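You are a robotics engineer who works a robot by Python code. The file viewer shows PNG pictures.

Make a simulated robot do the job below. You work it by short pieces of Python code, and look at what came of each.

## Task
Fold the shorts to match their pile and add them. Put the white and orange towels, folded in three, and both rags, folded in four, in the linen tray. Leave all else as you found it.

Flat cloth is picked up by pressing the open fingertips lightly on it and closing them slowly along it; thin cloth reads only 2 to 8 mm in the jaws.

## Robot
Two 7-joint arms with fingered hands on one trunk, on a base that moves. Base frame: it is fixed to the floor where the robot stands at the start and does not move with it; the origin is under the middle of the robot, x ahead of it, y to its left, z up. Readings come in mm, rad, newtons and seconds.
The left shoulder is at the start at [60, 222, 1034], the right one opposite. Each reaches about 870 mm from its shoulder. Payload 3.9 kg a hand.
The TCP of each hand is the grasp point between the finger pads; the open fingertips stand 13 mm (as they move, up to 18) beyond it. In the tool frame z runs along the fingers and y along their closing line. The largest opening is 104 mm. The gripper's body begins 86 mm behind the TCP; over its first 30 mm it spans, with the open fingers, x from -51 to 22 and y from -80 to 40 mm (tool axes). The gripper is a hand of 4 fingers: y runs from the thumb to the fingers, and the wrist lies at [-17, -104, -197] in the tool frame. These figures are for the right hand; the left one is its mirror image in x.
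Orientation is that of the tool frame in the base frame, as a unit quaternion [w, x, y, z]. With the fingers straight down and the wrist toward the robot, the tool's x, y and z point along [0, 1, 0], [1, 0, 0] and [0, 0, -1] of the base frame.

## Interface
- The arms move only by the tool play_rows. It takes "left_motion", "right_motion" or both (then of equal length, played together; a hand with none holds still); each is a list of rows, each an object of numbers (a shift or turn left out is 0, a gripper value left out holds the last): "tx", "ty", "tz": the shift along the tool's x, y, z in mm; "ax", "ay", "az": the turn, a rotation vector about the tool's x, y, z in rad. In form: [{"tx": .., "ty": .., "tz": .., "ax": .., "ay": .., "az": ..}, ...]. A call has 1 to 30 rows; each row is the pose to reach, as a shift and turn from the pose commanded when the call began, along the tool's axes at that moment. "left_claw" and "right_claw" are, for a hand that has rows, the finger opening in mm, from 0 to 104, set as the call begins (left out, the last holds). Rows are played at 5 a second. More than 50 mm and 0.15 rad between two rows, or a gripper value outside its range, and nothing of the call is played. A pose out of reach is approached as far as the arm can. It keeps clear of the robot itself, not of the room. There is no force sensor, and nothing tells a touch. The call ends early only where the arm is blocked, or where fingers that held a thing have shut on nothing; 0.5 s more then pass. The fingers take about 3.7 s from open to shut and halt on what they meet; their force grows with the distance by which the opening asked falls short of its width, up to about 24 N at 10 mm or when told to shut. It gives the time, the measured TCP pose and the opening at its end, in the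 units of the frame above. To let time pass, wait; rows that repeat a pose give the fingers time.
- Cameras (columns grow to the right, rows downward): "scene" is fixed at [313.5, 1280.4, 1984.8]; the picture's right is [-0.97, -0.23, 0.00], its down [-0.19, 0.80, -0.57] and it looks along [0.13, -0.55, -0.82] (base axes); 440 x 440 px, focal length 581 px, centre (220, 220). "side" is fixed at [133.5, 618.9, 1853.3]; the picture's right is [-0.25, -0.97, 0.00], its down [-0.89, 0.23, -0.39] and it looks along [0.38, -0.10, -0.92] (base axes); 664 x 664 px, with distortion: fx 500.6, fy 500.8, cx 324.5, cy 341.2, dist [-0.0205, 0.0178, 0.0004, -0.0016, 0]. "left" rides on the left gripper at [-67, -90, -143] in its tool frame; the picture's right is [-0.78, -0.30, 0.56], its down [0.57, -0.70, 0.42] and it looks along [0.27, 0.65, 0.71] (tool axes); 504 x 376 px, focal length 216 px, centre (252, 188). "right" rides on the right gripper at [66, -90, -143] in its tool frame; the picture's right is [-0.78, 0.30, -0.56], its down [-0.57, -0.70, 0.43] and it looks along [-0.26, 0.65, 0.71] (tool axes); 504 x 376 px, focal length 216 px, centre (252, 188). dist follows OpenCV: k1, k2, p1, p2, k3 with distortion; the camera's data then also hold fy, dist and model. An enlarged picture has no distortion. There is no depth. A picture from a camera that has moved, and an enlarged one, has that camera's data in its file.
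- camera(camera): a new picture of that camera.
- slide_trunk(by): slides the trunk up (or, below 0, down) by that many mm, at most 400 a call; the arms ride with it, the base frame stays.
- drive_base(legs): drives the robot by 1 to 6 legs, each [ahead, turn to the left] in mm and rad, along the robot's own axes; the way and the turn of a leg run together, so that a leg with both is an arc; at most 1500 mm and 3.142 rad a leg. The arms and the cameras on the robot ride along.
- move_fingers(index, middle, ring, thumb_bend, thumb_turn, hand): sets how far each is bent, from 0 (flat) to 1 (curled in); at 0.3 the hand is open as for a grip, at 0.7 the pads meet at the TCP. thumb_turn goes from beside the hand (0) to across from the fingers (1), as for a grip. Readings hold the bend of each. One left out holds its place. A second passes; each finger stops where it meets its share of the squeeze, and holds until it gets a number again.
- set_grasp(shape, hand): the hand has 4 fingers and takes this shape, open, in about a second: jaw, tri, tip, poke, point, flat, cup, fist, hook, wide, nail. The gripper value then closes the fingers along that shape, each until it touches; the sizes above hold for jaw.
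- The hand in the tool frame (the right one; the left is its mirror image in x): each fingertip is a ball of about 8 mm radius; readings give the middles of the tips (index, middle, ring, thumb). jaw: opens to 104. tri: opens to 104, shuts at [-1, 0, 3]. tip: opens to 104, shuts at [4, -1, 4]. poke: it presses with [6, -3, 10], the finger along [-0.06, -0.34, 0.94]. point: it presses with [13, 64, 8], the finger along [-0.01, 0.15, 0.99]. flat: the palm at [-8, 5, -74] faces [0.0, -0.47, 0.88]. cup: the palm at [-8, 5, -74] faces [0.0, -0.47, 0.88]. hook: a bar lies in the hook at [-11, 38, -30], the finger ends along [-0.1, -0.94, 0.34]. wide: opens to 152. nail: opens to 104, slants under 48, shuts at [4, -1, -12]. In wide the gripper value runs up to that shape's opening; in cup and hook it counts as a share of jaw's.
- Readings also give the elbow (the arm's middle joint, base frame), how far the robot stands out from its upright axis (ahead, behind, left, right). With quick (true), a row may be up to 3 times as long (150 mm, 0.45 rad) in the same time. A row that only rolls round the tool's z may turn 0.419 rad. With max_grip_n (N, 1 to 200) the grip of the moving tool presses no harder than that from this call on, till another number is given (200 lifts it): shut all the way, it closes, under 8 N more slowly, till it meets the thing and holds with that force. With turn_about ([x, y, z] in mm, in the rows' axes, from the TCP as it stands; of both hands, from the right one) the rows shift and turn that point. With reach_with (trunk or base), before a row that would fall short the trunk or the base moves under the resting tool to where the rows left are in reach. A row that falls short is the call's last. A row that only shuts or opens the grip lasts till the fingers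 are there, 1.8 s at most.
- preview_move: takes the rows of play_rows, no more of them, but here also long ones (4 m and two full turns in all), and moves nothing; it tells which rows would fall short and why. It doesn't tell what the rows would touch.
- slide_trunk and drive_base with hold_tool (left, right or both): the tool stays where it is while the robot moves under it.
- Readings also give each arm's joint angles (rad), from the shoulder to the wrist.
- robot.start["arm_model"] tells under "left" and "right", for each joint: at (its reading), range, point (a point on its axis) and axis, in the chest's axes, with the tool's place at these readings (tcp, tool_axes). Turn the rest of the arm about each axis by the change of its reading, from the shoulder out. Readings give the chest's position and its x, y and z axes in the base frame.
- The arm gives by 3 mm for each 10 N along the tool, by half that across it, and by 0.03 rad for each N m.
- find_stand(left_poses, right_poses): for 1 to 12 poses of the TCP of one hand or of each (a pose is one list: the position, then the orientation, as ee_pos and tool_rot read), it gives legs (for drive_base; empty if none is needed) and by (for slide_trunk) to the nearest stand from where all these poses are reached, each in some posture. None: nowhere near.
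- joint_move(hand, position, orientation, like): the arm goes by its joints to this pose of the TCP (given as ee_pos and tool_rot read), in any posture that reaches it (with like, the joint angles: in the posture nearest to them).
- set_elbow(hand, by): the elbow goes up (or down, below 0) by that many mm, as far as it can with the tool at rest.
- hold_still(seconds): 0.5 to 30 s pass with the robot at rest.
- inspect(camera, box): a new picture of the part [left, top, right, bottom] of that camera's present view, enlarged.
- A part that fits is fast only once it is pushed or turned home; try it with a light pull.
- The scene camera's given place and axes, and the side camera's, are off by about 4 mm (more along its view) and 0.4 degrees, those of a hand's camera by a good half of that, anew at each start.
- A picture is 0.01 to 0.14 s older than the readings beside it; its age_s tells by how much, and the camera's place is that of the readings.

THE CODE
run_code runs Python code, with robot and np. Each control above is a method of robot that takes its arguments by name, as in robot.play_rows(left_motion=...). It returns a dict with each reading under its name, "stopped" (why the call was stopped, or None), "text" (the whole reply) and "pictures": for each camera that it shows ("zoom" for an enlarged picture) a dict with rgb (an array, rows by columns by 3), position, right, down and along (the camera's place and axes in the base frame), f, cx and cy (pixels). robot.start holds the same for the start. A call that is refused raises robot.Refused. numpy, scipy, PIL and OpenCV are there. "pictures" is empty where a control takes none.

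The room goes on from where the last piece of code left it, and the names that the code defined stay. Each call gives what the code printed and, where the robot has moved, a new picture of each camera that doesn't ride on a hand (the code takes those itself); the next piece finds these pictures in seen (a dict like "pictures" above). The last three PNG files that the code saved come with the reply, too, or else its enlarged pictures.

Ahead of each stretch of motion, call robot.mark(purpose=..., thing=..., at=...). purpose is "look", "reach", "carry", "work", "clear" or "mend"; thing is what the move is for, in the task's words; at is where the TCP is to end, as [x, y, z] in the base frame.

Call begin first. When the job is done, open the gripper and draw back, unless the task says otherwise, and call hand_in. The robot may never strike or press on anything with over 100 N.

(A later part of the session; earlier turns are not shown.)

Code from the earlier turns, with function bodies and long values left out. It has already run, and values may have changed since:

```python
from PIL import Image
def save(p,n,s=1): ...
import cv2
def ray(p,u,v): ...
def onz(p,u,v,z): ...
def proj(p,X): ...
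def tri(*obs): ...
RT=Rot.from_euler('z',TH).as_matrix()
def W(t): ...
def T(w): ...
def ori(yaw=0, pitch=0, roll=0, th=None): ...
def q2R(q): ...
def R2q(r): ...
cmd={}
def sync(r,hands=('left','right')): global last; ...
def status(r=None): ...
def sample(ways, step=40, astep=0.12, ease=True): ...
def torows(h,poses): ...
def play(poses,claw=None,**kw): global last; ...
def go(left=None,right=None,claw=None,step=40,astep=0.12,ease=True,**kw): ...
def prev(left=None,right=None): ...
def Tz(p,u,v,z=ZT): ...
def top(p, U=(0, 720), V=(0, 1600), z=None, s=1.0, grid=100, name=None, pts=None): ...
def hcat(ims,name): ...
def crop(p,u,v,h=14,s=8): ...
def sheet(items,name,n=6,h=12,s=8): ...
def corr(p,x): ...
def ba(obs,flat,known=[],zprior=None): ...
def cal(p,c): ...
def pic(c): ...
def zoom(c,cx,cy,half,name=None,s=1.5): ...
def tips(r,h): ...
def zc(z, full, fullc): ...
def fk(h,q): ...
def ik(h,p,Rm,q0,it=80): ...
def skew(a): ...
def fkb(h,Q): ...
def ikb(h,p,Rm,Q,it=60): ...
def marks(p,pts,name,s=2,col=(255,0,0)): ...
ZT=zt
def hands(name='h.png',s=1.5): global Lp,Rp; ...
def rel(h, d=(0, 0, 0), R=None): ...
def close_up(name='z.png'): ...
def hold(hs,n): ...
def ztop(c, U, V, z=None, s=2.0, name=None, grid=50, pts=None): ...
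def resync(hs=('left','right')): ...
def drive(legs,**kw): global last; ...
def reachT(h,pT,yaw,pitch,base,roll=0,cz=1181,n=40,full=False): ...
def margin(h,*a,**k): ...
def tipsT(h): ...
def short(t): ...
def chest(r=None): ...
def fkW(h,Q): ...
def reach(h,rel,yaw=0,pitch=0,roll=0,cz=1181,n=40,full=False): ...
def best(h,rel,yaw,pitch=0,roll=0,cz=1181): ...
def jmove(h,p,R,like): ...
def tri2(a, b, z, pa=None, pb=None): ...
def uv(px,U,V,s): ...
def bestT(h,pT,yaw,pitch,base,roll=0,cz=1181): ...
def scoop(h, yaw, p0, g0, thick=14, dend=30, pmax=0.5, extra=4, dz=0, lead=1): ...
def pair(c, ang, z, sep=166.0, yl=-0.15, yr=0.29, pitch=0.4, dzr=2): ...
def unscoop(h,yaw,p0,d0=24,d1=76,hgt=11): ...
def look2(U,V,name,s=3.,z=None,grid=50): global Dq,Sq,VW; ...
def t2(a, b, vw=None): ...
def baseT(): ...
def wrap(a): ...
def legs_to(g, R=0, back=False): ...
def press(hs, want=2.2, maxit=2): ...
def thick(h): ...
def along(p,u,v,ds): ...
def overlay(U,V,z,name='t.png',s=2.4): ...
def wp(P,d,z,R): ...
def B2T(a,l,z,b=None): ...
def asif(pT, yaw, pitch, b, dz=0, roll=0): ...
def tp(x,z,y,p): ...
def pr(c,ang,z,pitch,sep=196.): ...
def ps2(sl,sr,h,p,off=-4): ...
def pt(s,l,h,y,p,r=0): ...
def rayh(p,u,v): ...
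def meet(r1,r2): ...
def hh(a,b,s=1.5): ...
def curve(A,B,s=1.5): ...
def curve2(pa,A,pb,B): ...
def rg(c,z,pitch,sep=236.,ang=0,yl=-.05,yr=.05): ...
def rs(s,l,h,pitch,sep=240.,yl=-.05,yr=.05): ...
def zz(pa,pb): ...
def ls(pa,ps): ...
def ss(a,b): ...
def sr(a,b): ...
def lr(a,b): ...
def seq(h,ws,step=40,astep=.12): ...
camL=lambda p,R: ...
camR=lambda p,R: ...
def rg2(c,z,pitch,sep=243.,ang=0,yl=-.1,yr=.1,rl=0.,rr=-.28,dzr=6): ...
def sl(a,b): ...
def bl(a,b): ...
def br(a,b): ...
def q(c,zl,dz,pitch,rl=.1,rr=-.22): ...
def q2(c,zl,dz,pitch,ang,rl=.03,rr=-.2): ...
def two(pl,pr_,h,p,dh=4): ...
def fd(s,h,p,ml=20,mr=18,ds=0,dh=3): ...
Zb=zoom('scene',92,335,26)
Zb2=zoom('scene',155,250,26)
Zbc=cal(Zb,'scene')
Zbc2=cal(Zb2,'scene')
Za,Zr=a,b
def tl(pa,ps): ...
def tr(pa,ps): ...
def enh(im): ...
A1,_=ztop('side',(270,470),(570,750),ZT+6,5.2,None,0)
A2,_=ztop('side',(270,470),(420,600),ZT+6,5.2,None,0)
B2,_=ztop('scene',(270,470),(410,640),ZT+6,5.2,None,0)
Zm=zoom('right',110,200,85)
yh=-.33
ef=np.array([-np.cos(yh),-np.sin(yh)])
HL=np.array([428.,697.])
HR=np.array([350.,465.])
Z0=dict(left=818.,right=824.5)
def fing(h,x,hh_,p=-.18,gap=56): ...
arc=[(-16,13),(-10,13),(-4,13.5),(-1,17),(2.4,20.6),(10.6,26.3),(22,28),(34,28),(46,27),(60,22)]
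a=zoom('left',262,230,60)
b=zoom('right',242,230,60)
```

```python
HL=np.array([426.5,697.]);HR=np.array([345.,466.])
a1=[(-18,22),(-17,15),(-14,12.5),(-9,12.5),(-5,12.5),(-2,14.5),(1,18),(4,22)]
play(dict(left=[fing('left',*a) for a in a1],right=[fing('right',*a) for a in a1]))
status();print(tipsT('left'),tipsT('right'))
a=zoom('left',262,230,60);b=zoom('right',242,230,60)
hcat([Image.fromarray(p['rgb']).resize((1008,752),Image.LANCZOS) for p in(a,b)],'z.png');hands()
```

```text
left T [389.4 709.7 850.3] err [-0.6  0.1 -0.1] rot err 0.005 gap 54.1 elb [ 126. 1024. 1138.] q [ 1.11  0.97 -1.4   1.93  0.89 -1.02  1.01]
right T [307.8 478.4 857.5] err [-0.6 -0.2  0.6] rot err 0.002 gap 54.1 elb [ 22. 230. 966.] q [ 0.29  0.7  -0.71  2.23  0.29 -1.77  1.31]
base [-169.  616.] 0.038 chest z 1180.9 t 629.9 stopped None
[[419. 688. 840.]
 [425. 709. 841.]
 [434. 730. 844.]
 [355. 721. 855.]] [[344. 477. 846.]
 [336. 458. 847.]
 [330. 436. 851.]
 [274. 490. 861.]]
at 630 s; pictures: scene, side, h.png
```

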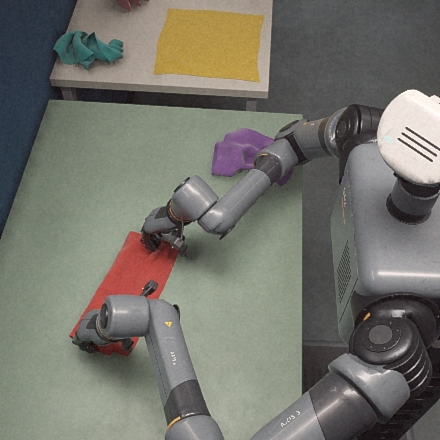

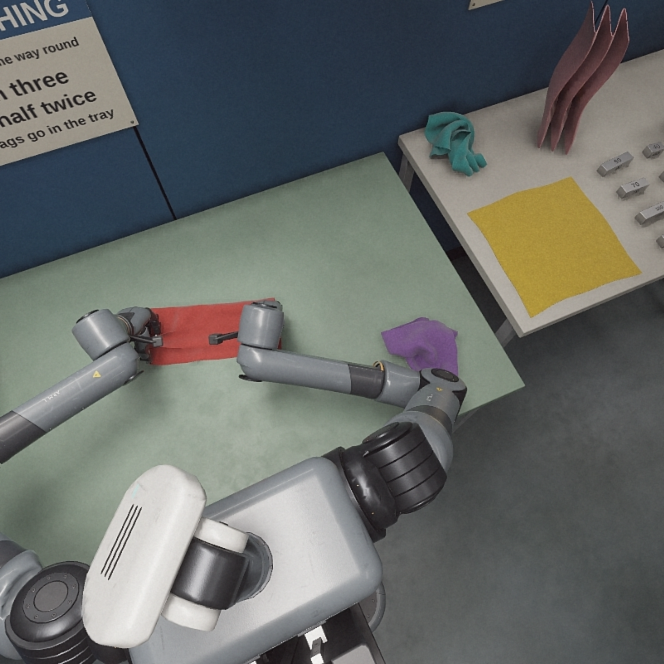

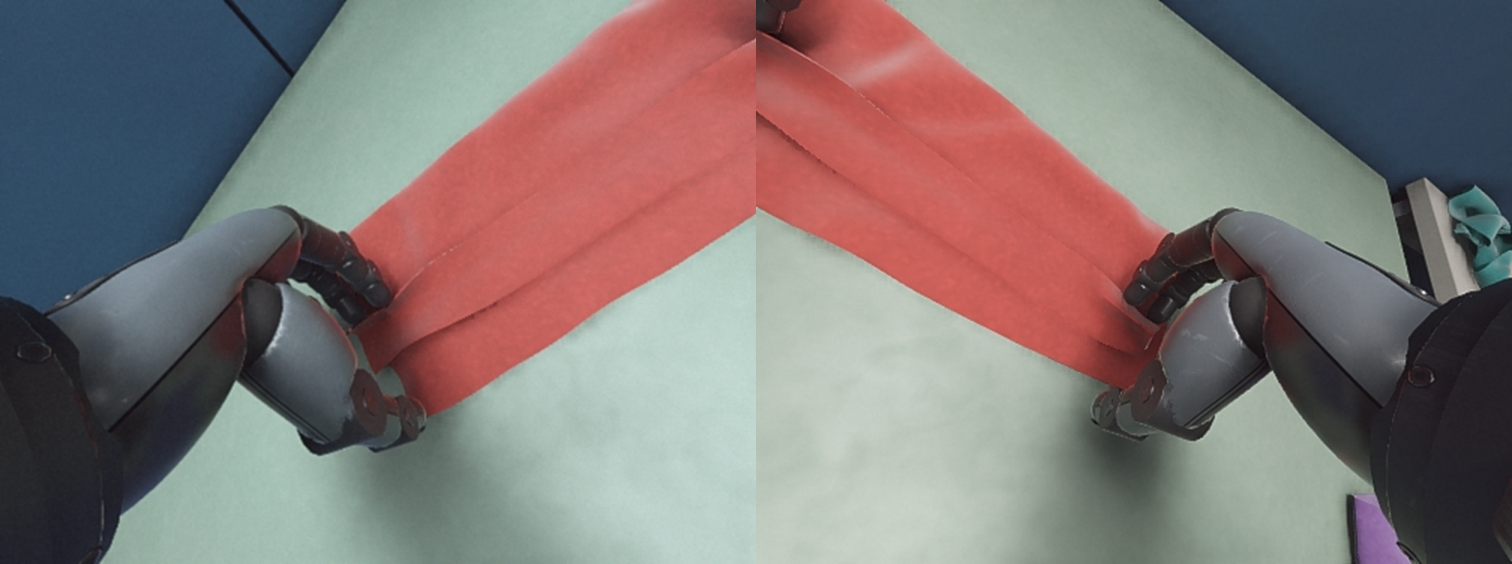

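View /workdir/runs/start0/z.png

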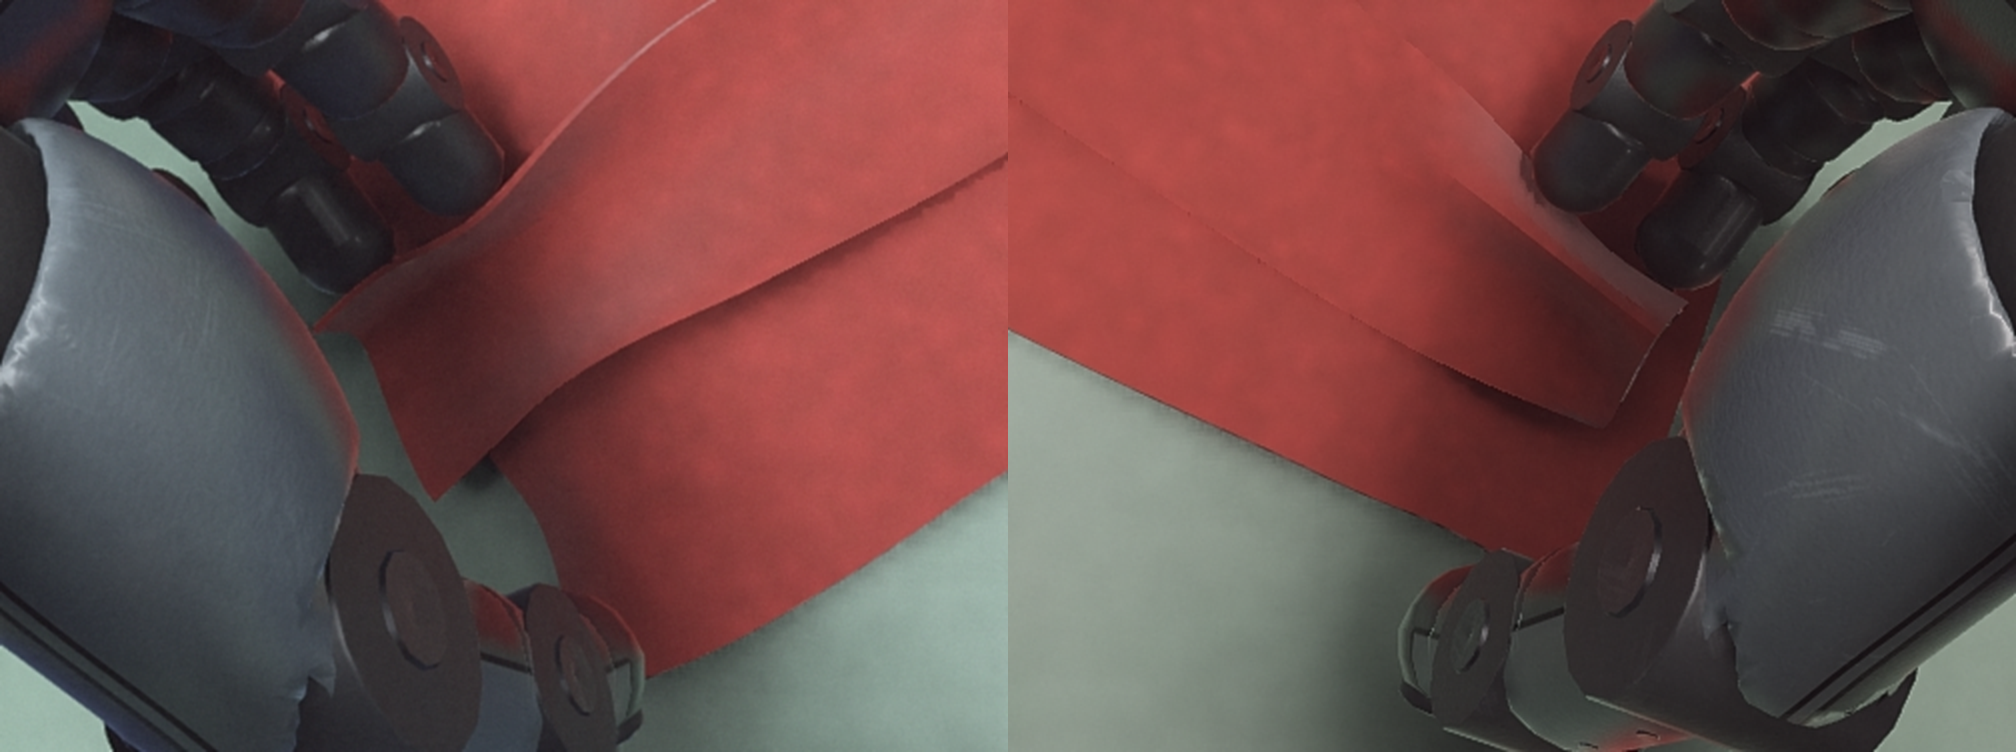

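```python
a2=[(8,26),(13,29.5),(19,32),(26,33),(33,32)]
play(dict(left=[fing('left',*a) for a in a2],right=[fing('right',*a) for a in a2]))
a=zoom('left',262,230,60);b=zoom('right',242,230,60)
hcat([Image.fromarray(p['rgb']).resize((1008,752),Image.LANCZOS) for p in(a,b)],'z.png');hands()
```

```text
at 631 s; pictures: scene, side, h.png
```

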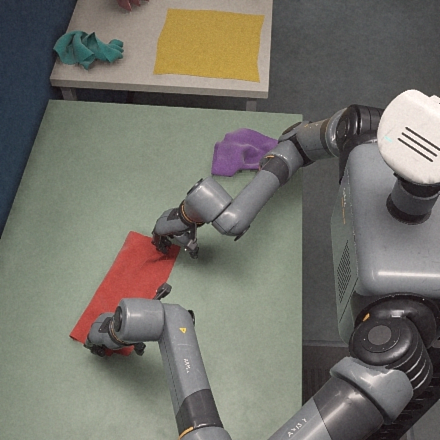

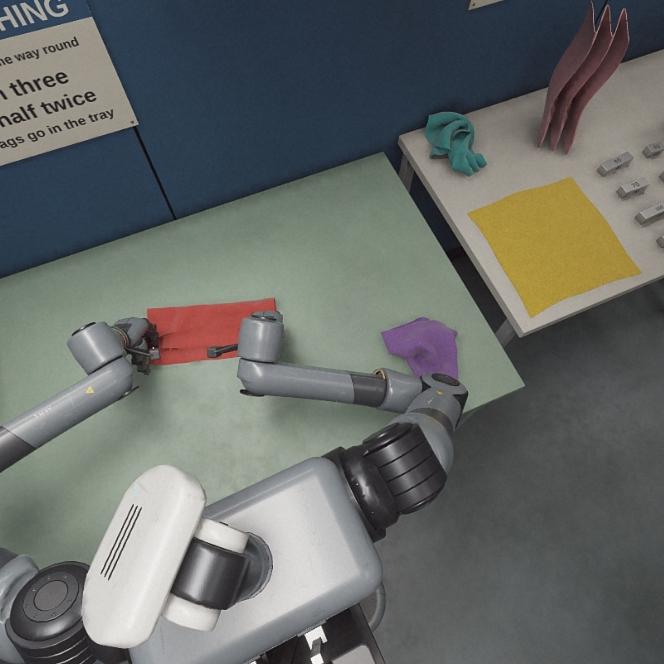

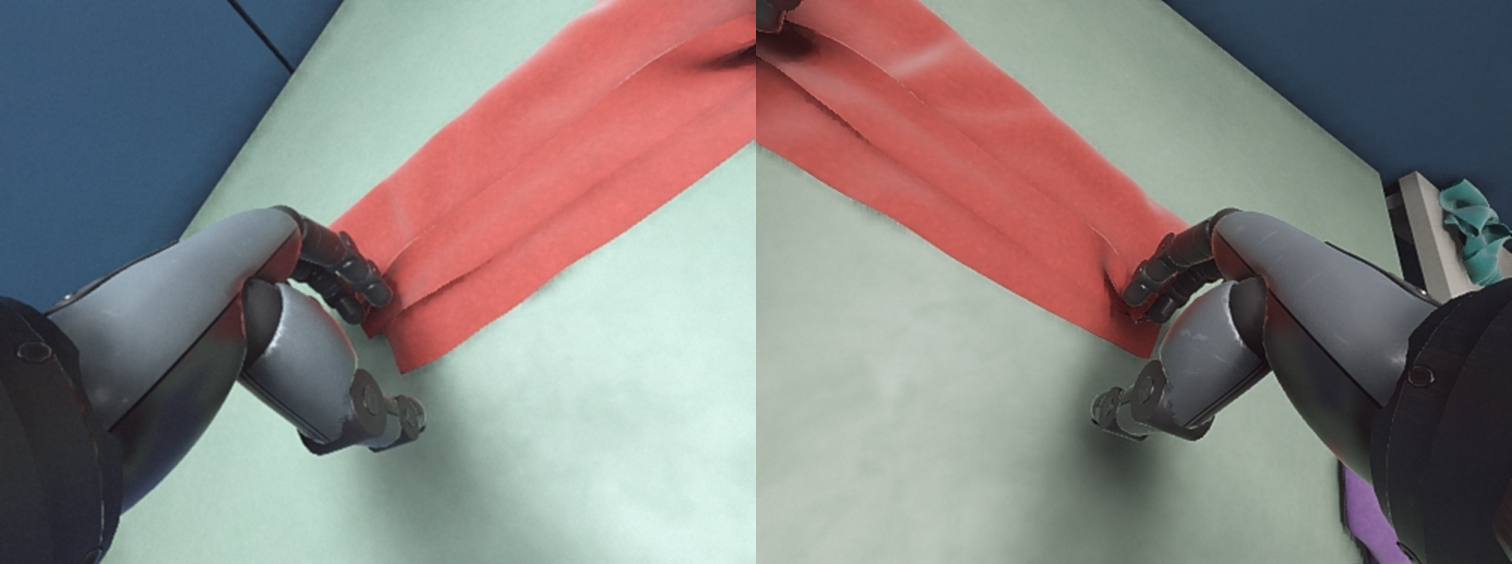

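View /workdir/runs/start0/z.png

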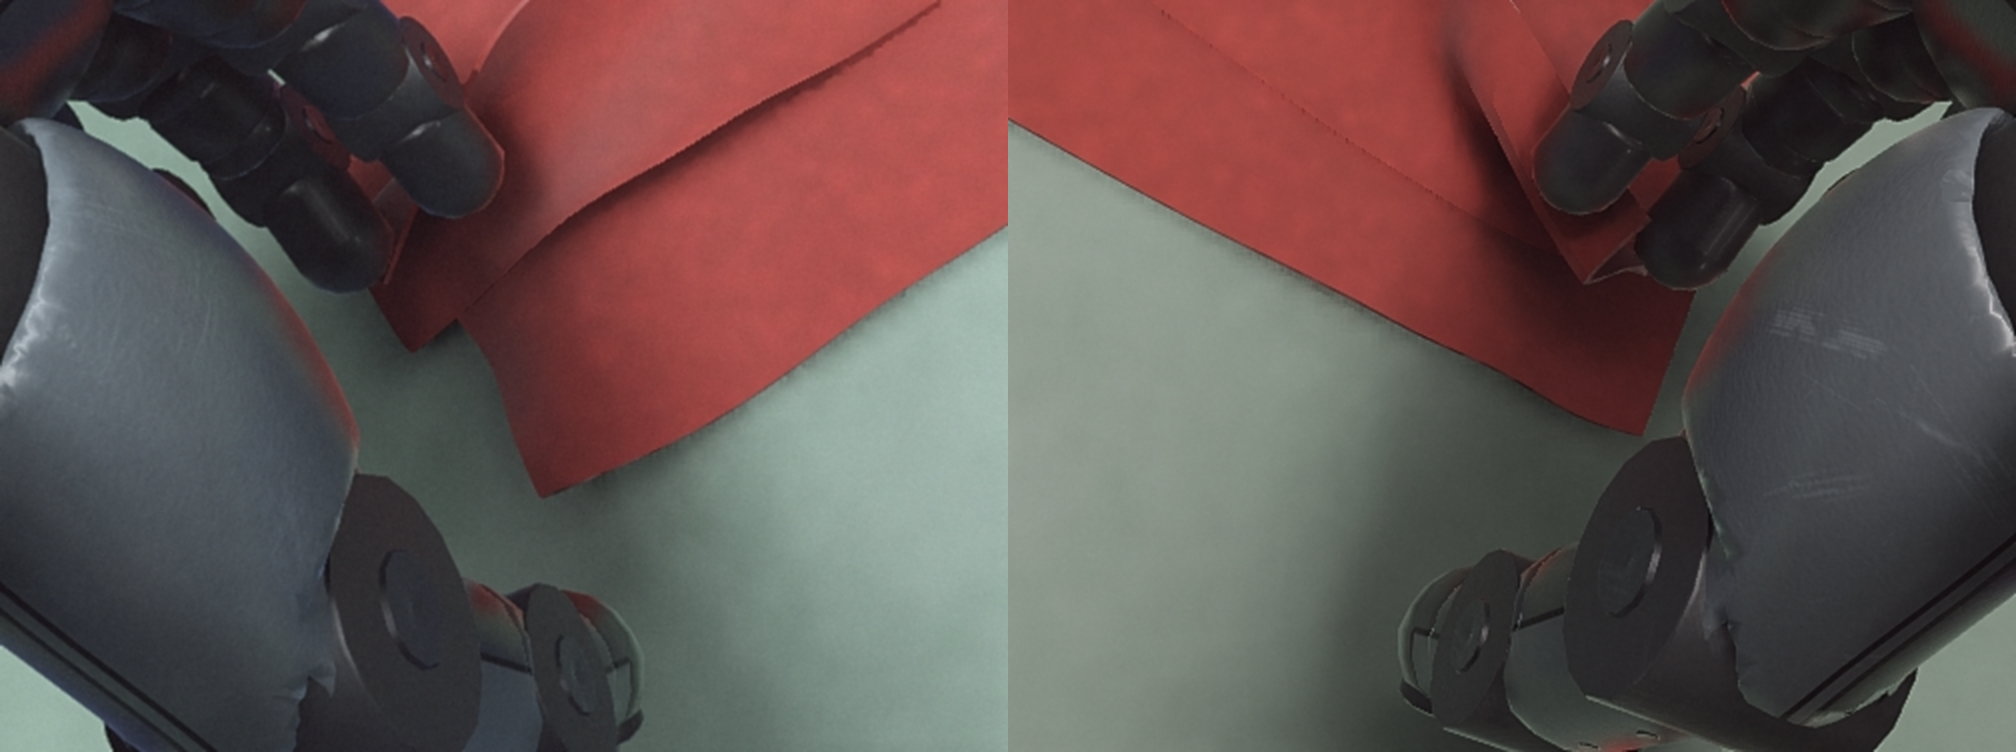

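```python
a=zoom('left',440,60,60);b=zoom('right',70,60,60)
hcat([Image.fromarray(p['rgb']).resize((1008,752),Image.LANCZOS) for p in(a,b)],'z.png')
Zb=zoom('scene',98,338,26);Zb2=zoom('scene',155,250,26)
hcat([Image.fromarray(p['rgb']).resize((900,900),Image.LANCZOS) for p in(Zb,Zb2)],'a.png')
look2((260,520),(400,770),'l.png',s=2.5,z=ZT+8)
```

```text
at 631 s; pictures: a.png, l.png
```

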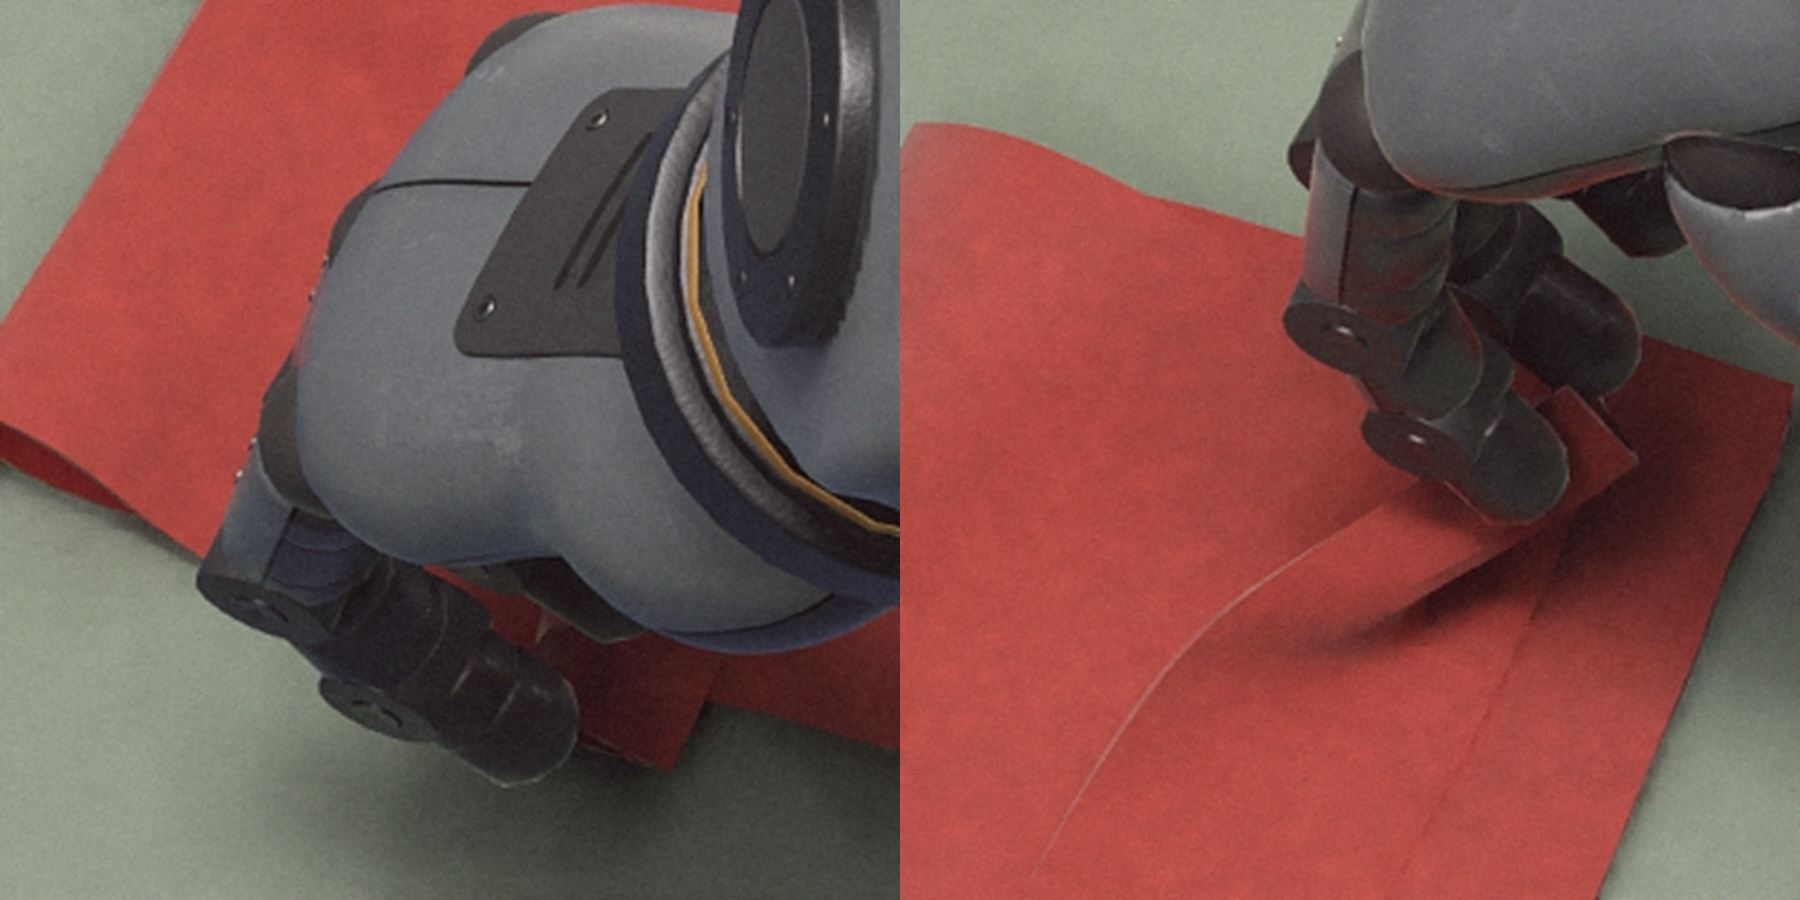

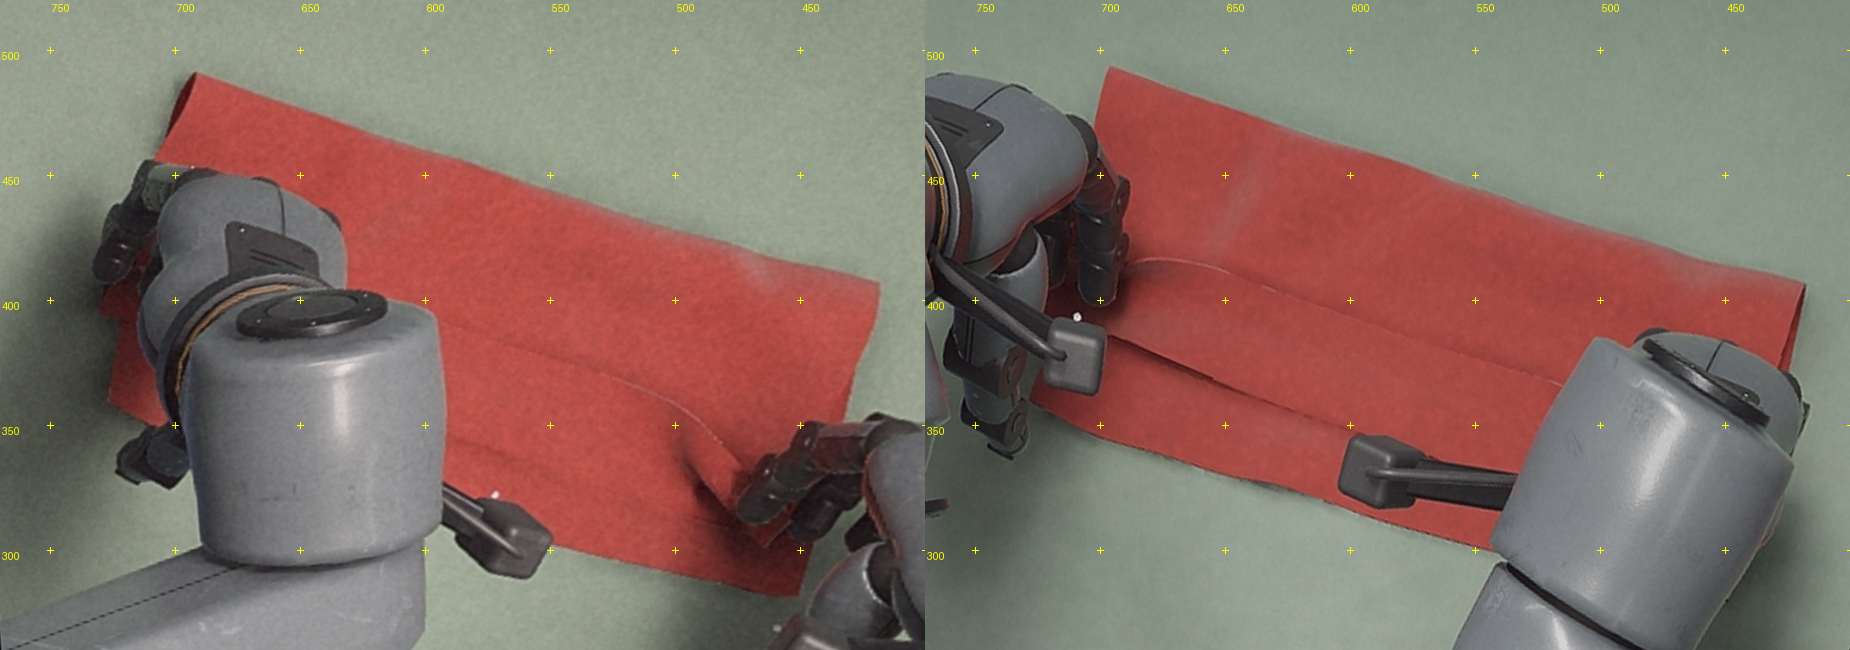

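View /workdir/runs/start0/z.png

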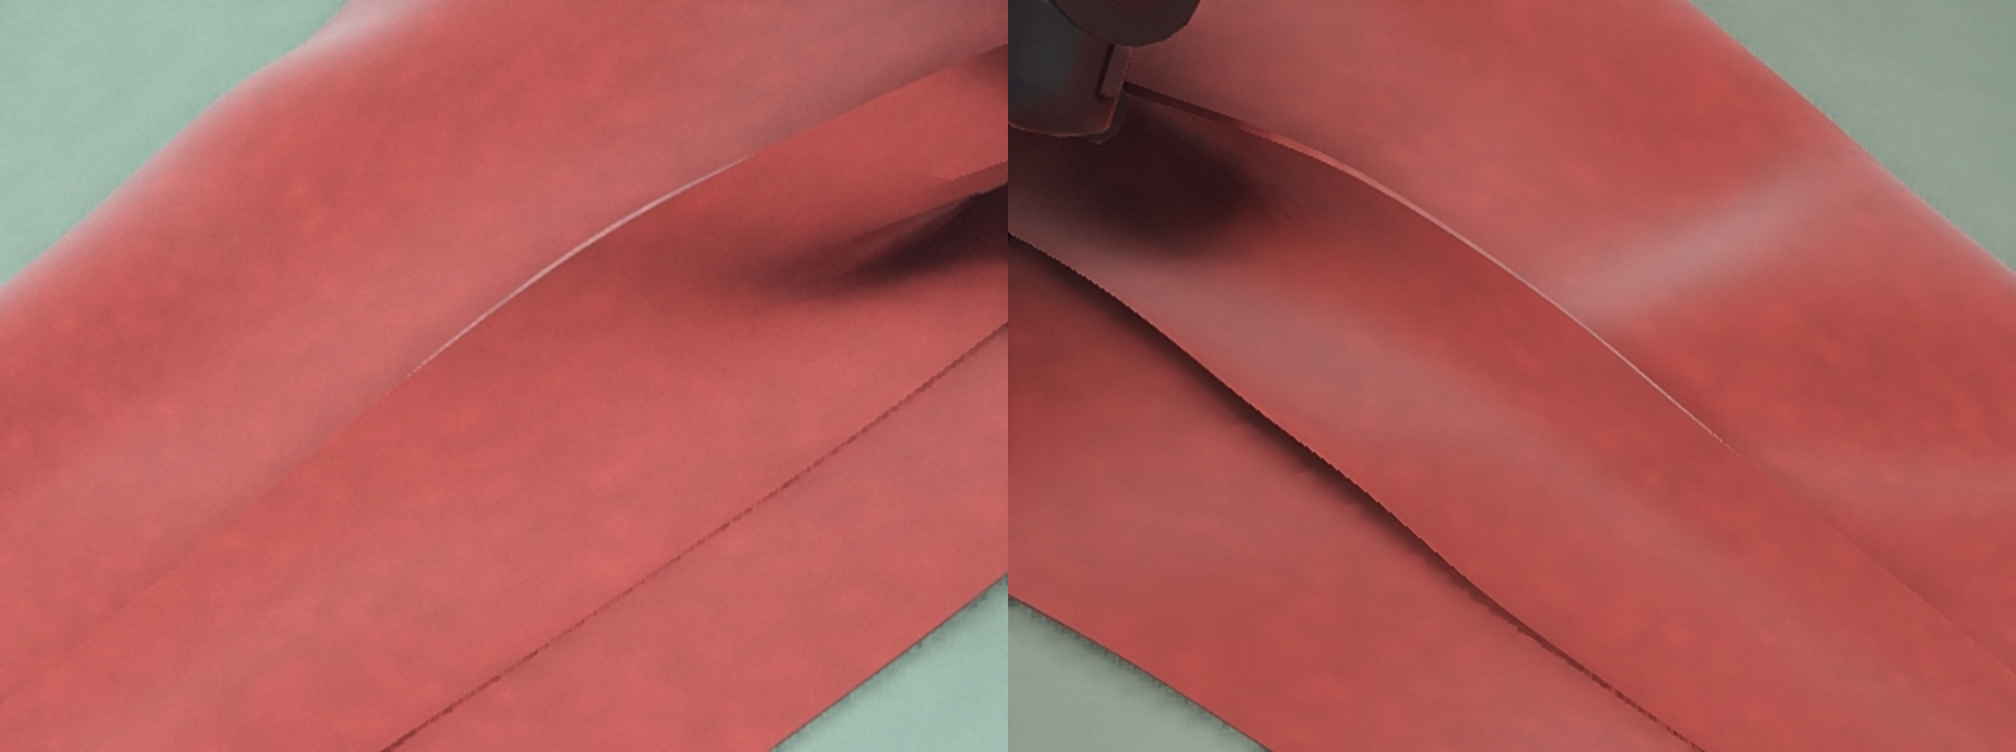

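```python
def pin(h,x,hh_,gap=38,p=0.): return fing(h,x,hh_,p,gap)
ws=[(26,42,-.15,50),(0,44,-.08,42),(-18,34,-.02,38),(-18,26,0,38)]
go([fing('left',*a) for a in ws],[fing('right',*a) for a in ws],claw=dict(left=38,right=38),step=16,astep=.06)
status();print(tipsT('left'),tipsT('right'));hands();overlay((260,510),(400,770),ZT+9,'t.png',2.5)
a=zoom('left',262,235,60);b=zoom('right',242,235,60)
hcat([Image.fromarray(p['rgb']).resize((1008,752),Image.LANCZOS) for p in(a,b)],'z.png')
```

```text
left T [417.1 699.7 848.3] err [-0.9 -0.4  0.3] rot err 0.008 gap 37.5 elb [ 120. 1025. 1120.] q [ 1.04  0.95 -1.4   1.9   0.64 -0.9   1.12]
right T [336.2 468.6 854.9] err [-0.3 -0.3  0.4] rot err 0.004 gap 38.0 elb [ 20. 224. 971.] q [ 0.29  0.74 -0.78  2.19  0.09 -1.64  1.34]
base [-169.  616.] 0.038 chest z 1182.2 t 633.1 stopped None
[[439. 682. 844.]
 [447. 701. 844.]
 [453. 721. 849.]
 [391. 709. 845.]] [[365. 469. 851.]
 [357. 450. 851.]
 [352. 430. 855.]
 [311. 477. 853.]]
at 633 s; pictures: scene, side, h.png, t.png
```

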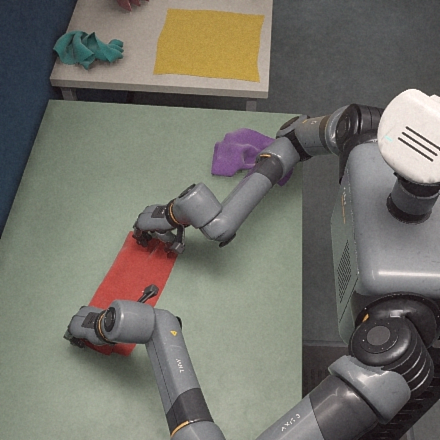

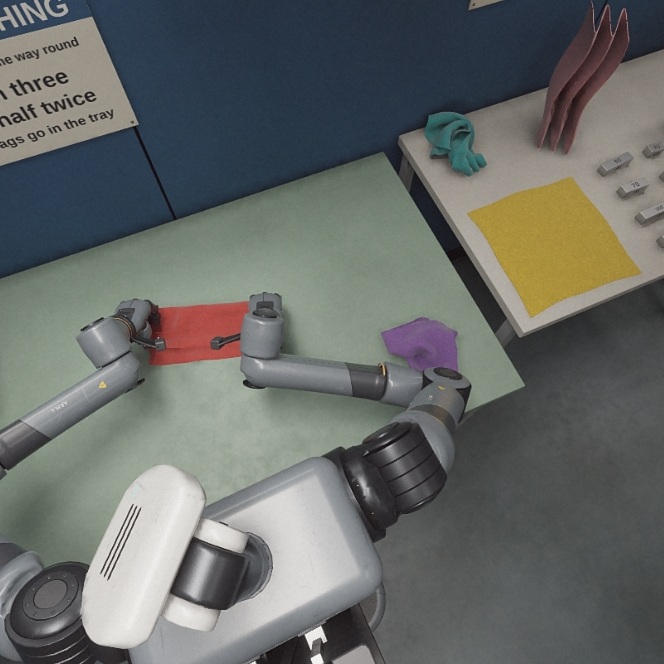

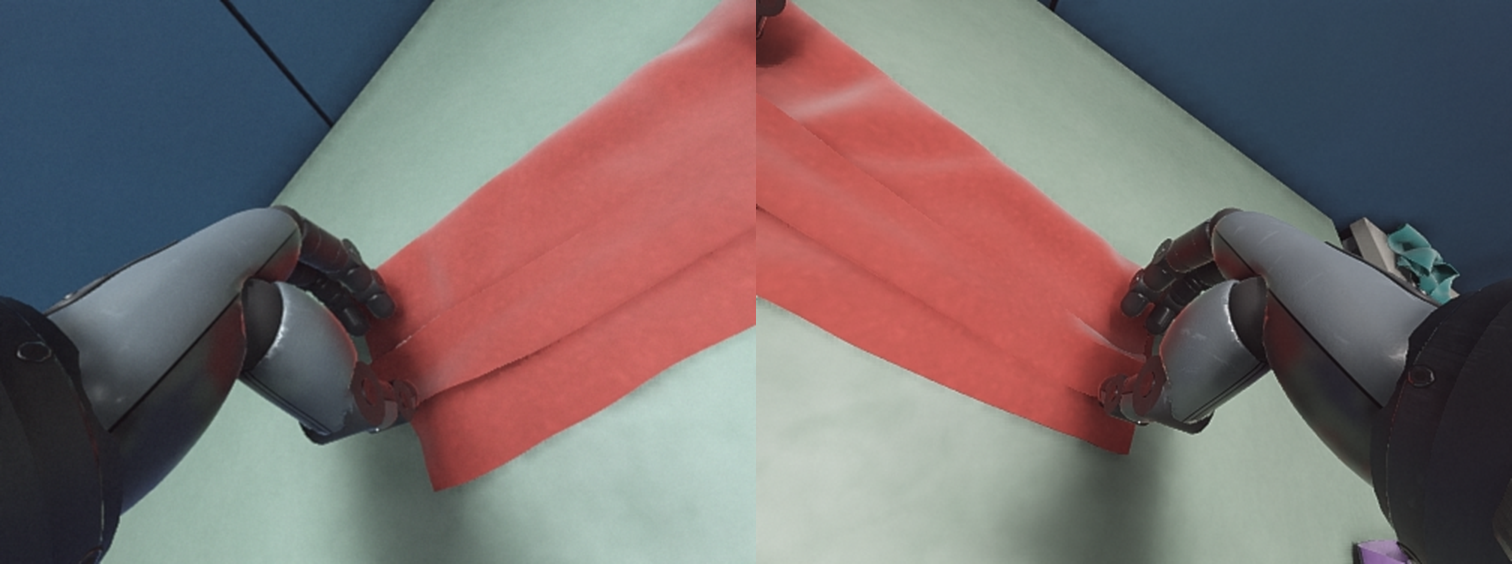

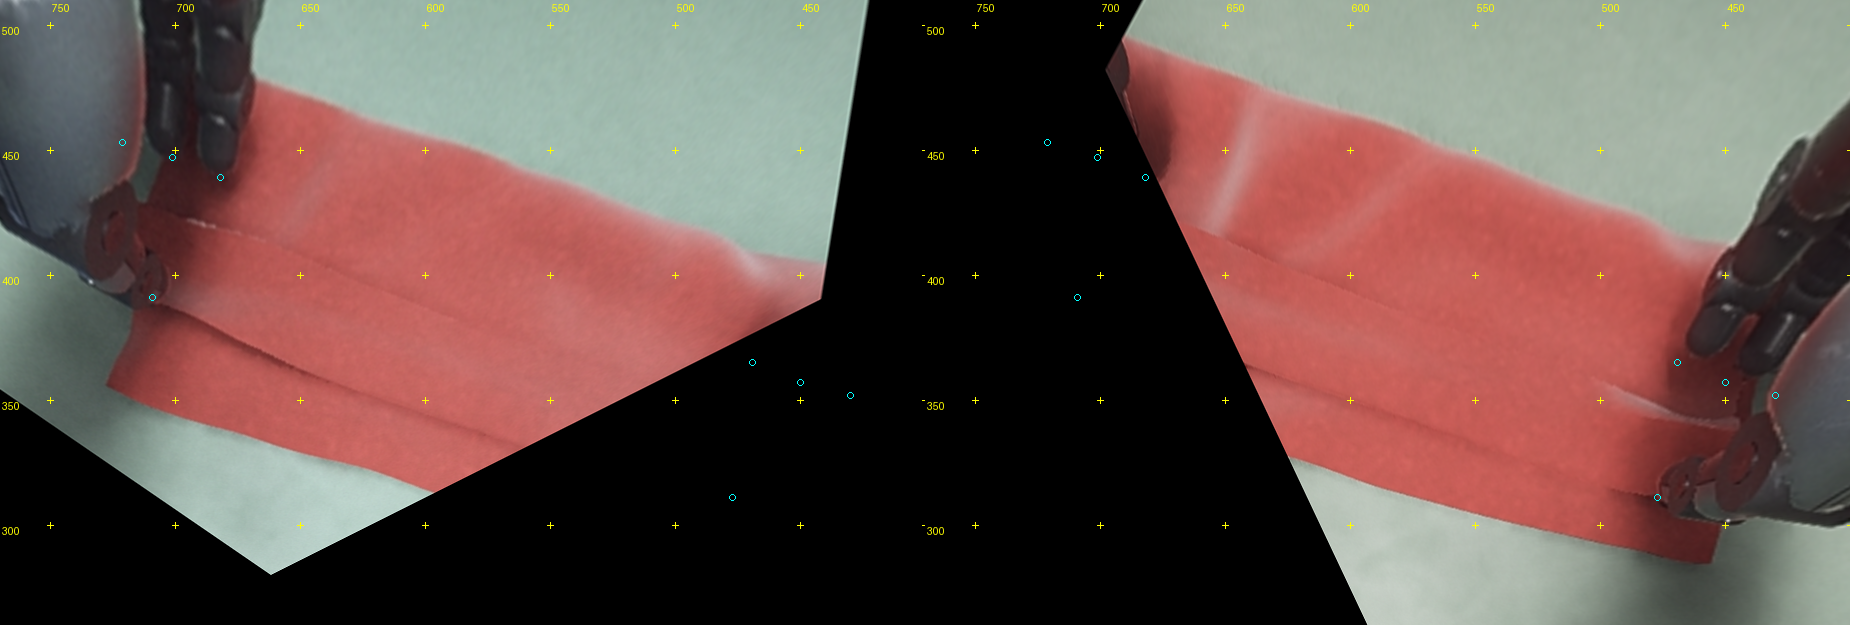

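View /workdir/runs/start0/z.png

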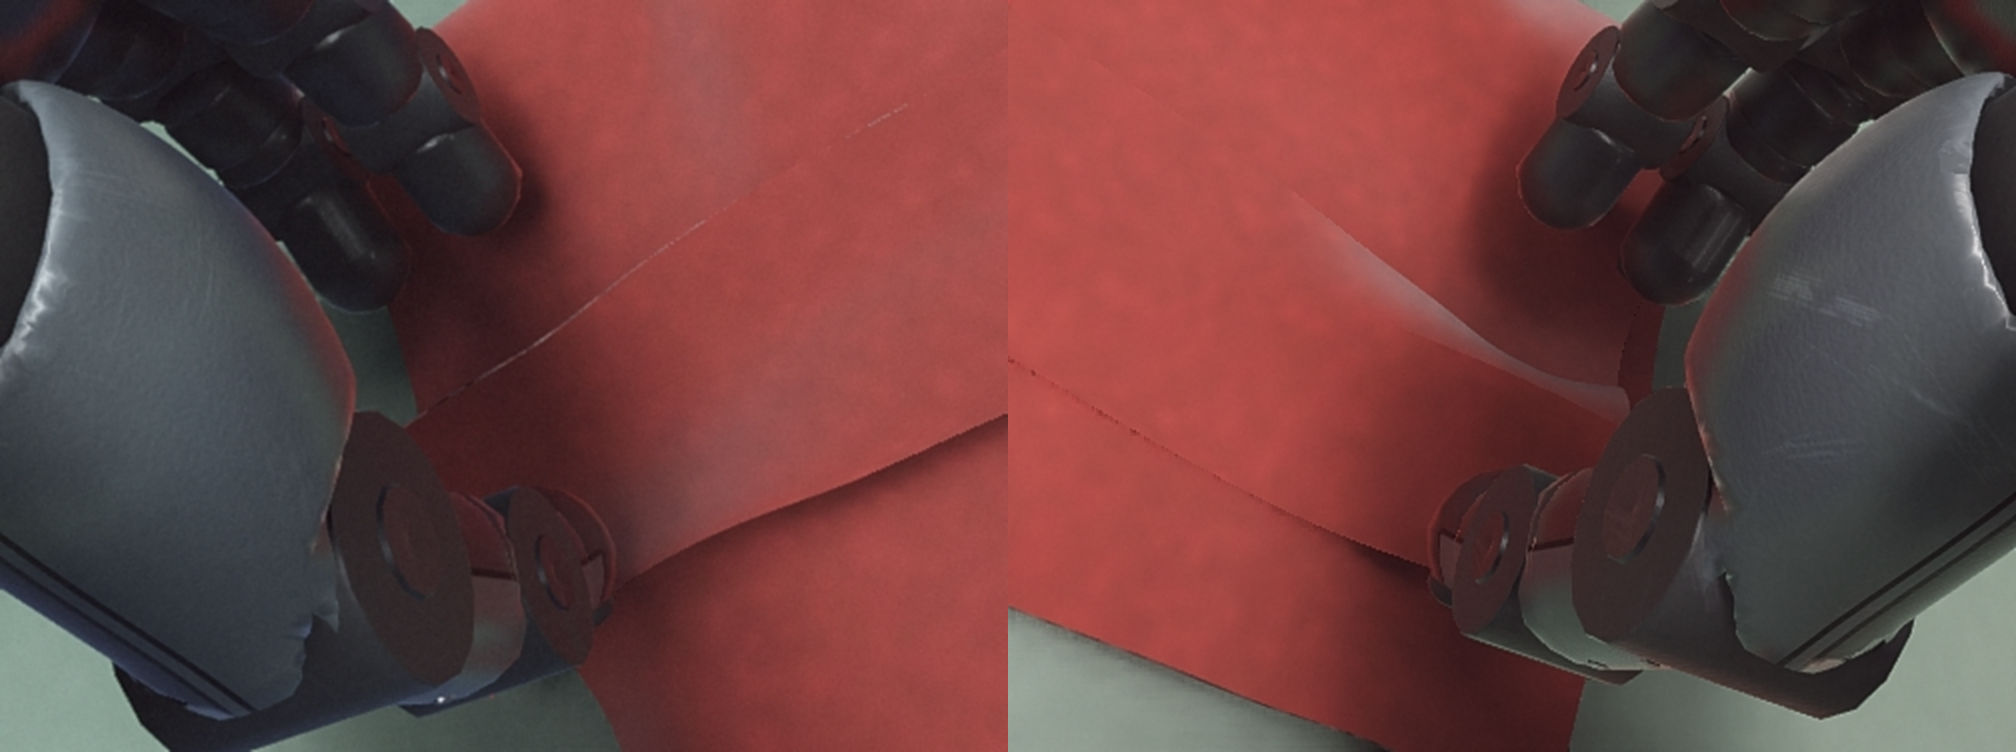

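```python
ws=[(-20,19,.02,38),(-20,14.5,.02,38),(-20,12.5,.02,38)]
play(dict(left=[fing('left',*a) for a in ws],right=[fing('right',*a) for a in ws]))
print(tipsT('left'),tipsT('right'));status()
e3=RT@np.r_[ef,0]
rows={h:[(cmd[h][0]+e3*min(19,2.8*(i+1)),cmd[h][1]) for i in range(1,10)] for h in cmd}
play(rows,claw=dict(left=0,right=0))
print(thick('left'),thick('right'));print(tipsT('left'),tipsT('right'))
a=zoom('left',272,240,60);b=zoom('right',232,240,60)
hcat([Image.fromarray(p['rgb']).resize((1008,752),Image.LANCZOS) for p in(a,b)],'z.png');hands()
```

```text
[[442. 681. 830.]
 [449. 700. 830.]
 [456. 721. 835.]
 [394. 708. 830.]] [[365. 469. 837.]
 [358. 450. 837.]
 [352. 430. 842.]
 [312. 478. 838.]]
left T [419.7 699.  833.9] err [-0.1 -0.3 -0.1] rot err 0.004 gap 37.5 elb [ 118. 1023. 1109.] q [ 1.    0.93 -1.4   1.87  0.57 -0.87  1.14]
right T [337.  468.8 840.6] err [-1.4  0.3  0.1] rot err 0.006 gap 38.0 elb [ 15. 223. 969.] q [ 0.27  0.74 -0.8   2.16  0.05 -1.6   1.36]
base [-169.  616.] 0.038 chest z 1182.2 t 634.0 stopped None
[-0.1 -0.1] [2.9 2.7]
[[402. 698. 830.]
 [406. 715. 831.]
 [412. 732. 834.]
 [394. 710. 832.]] [[327. 479. 836.]
 [319. 463. 836.]
 [311. 447. 840.]
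 [310. 478. 837.]]
at 637 s; pictures: scene, side, h.png
```

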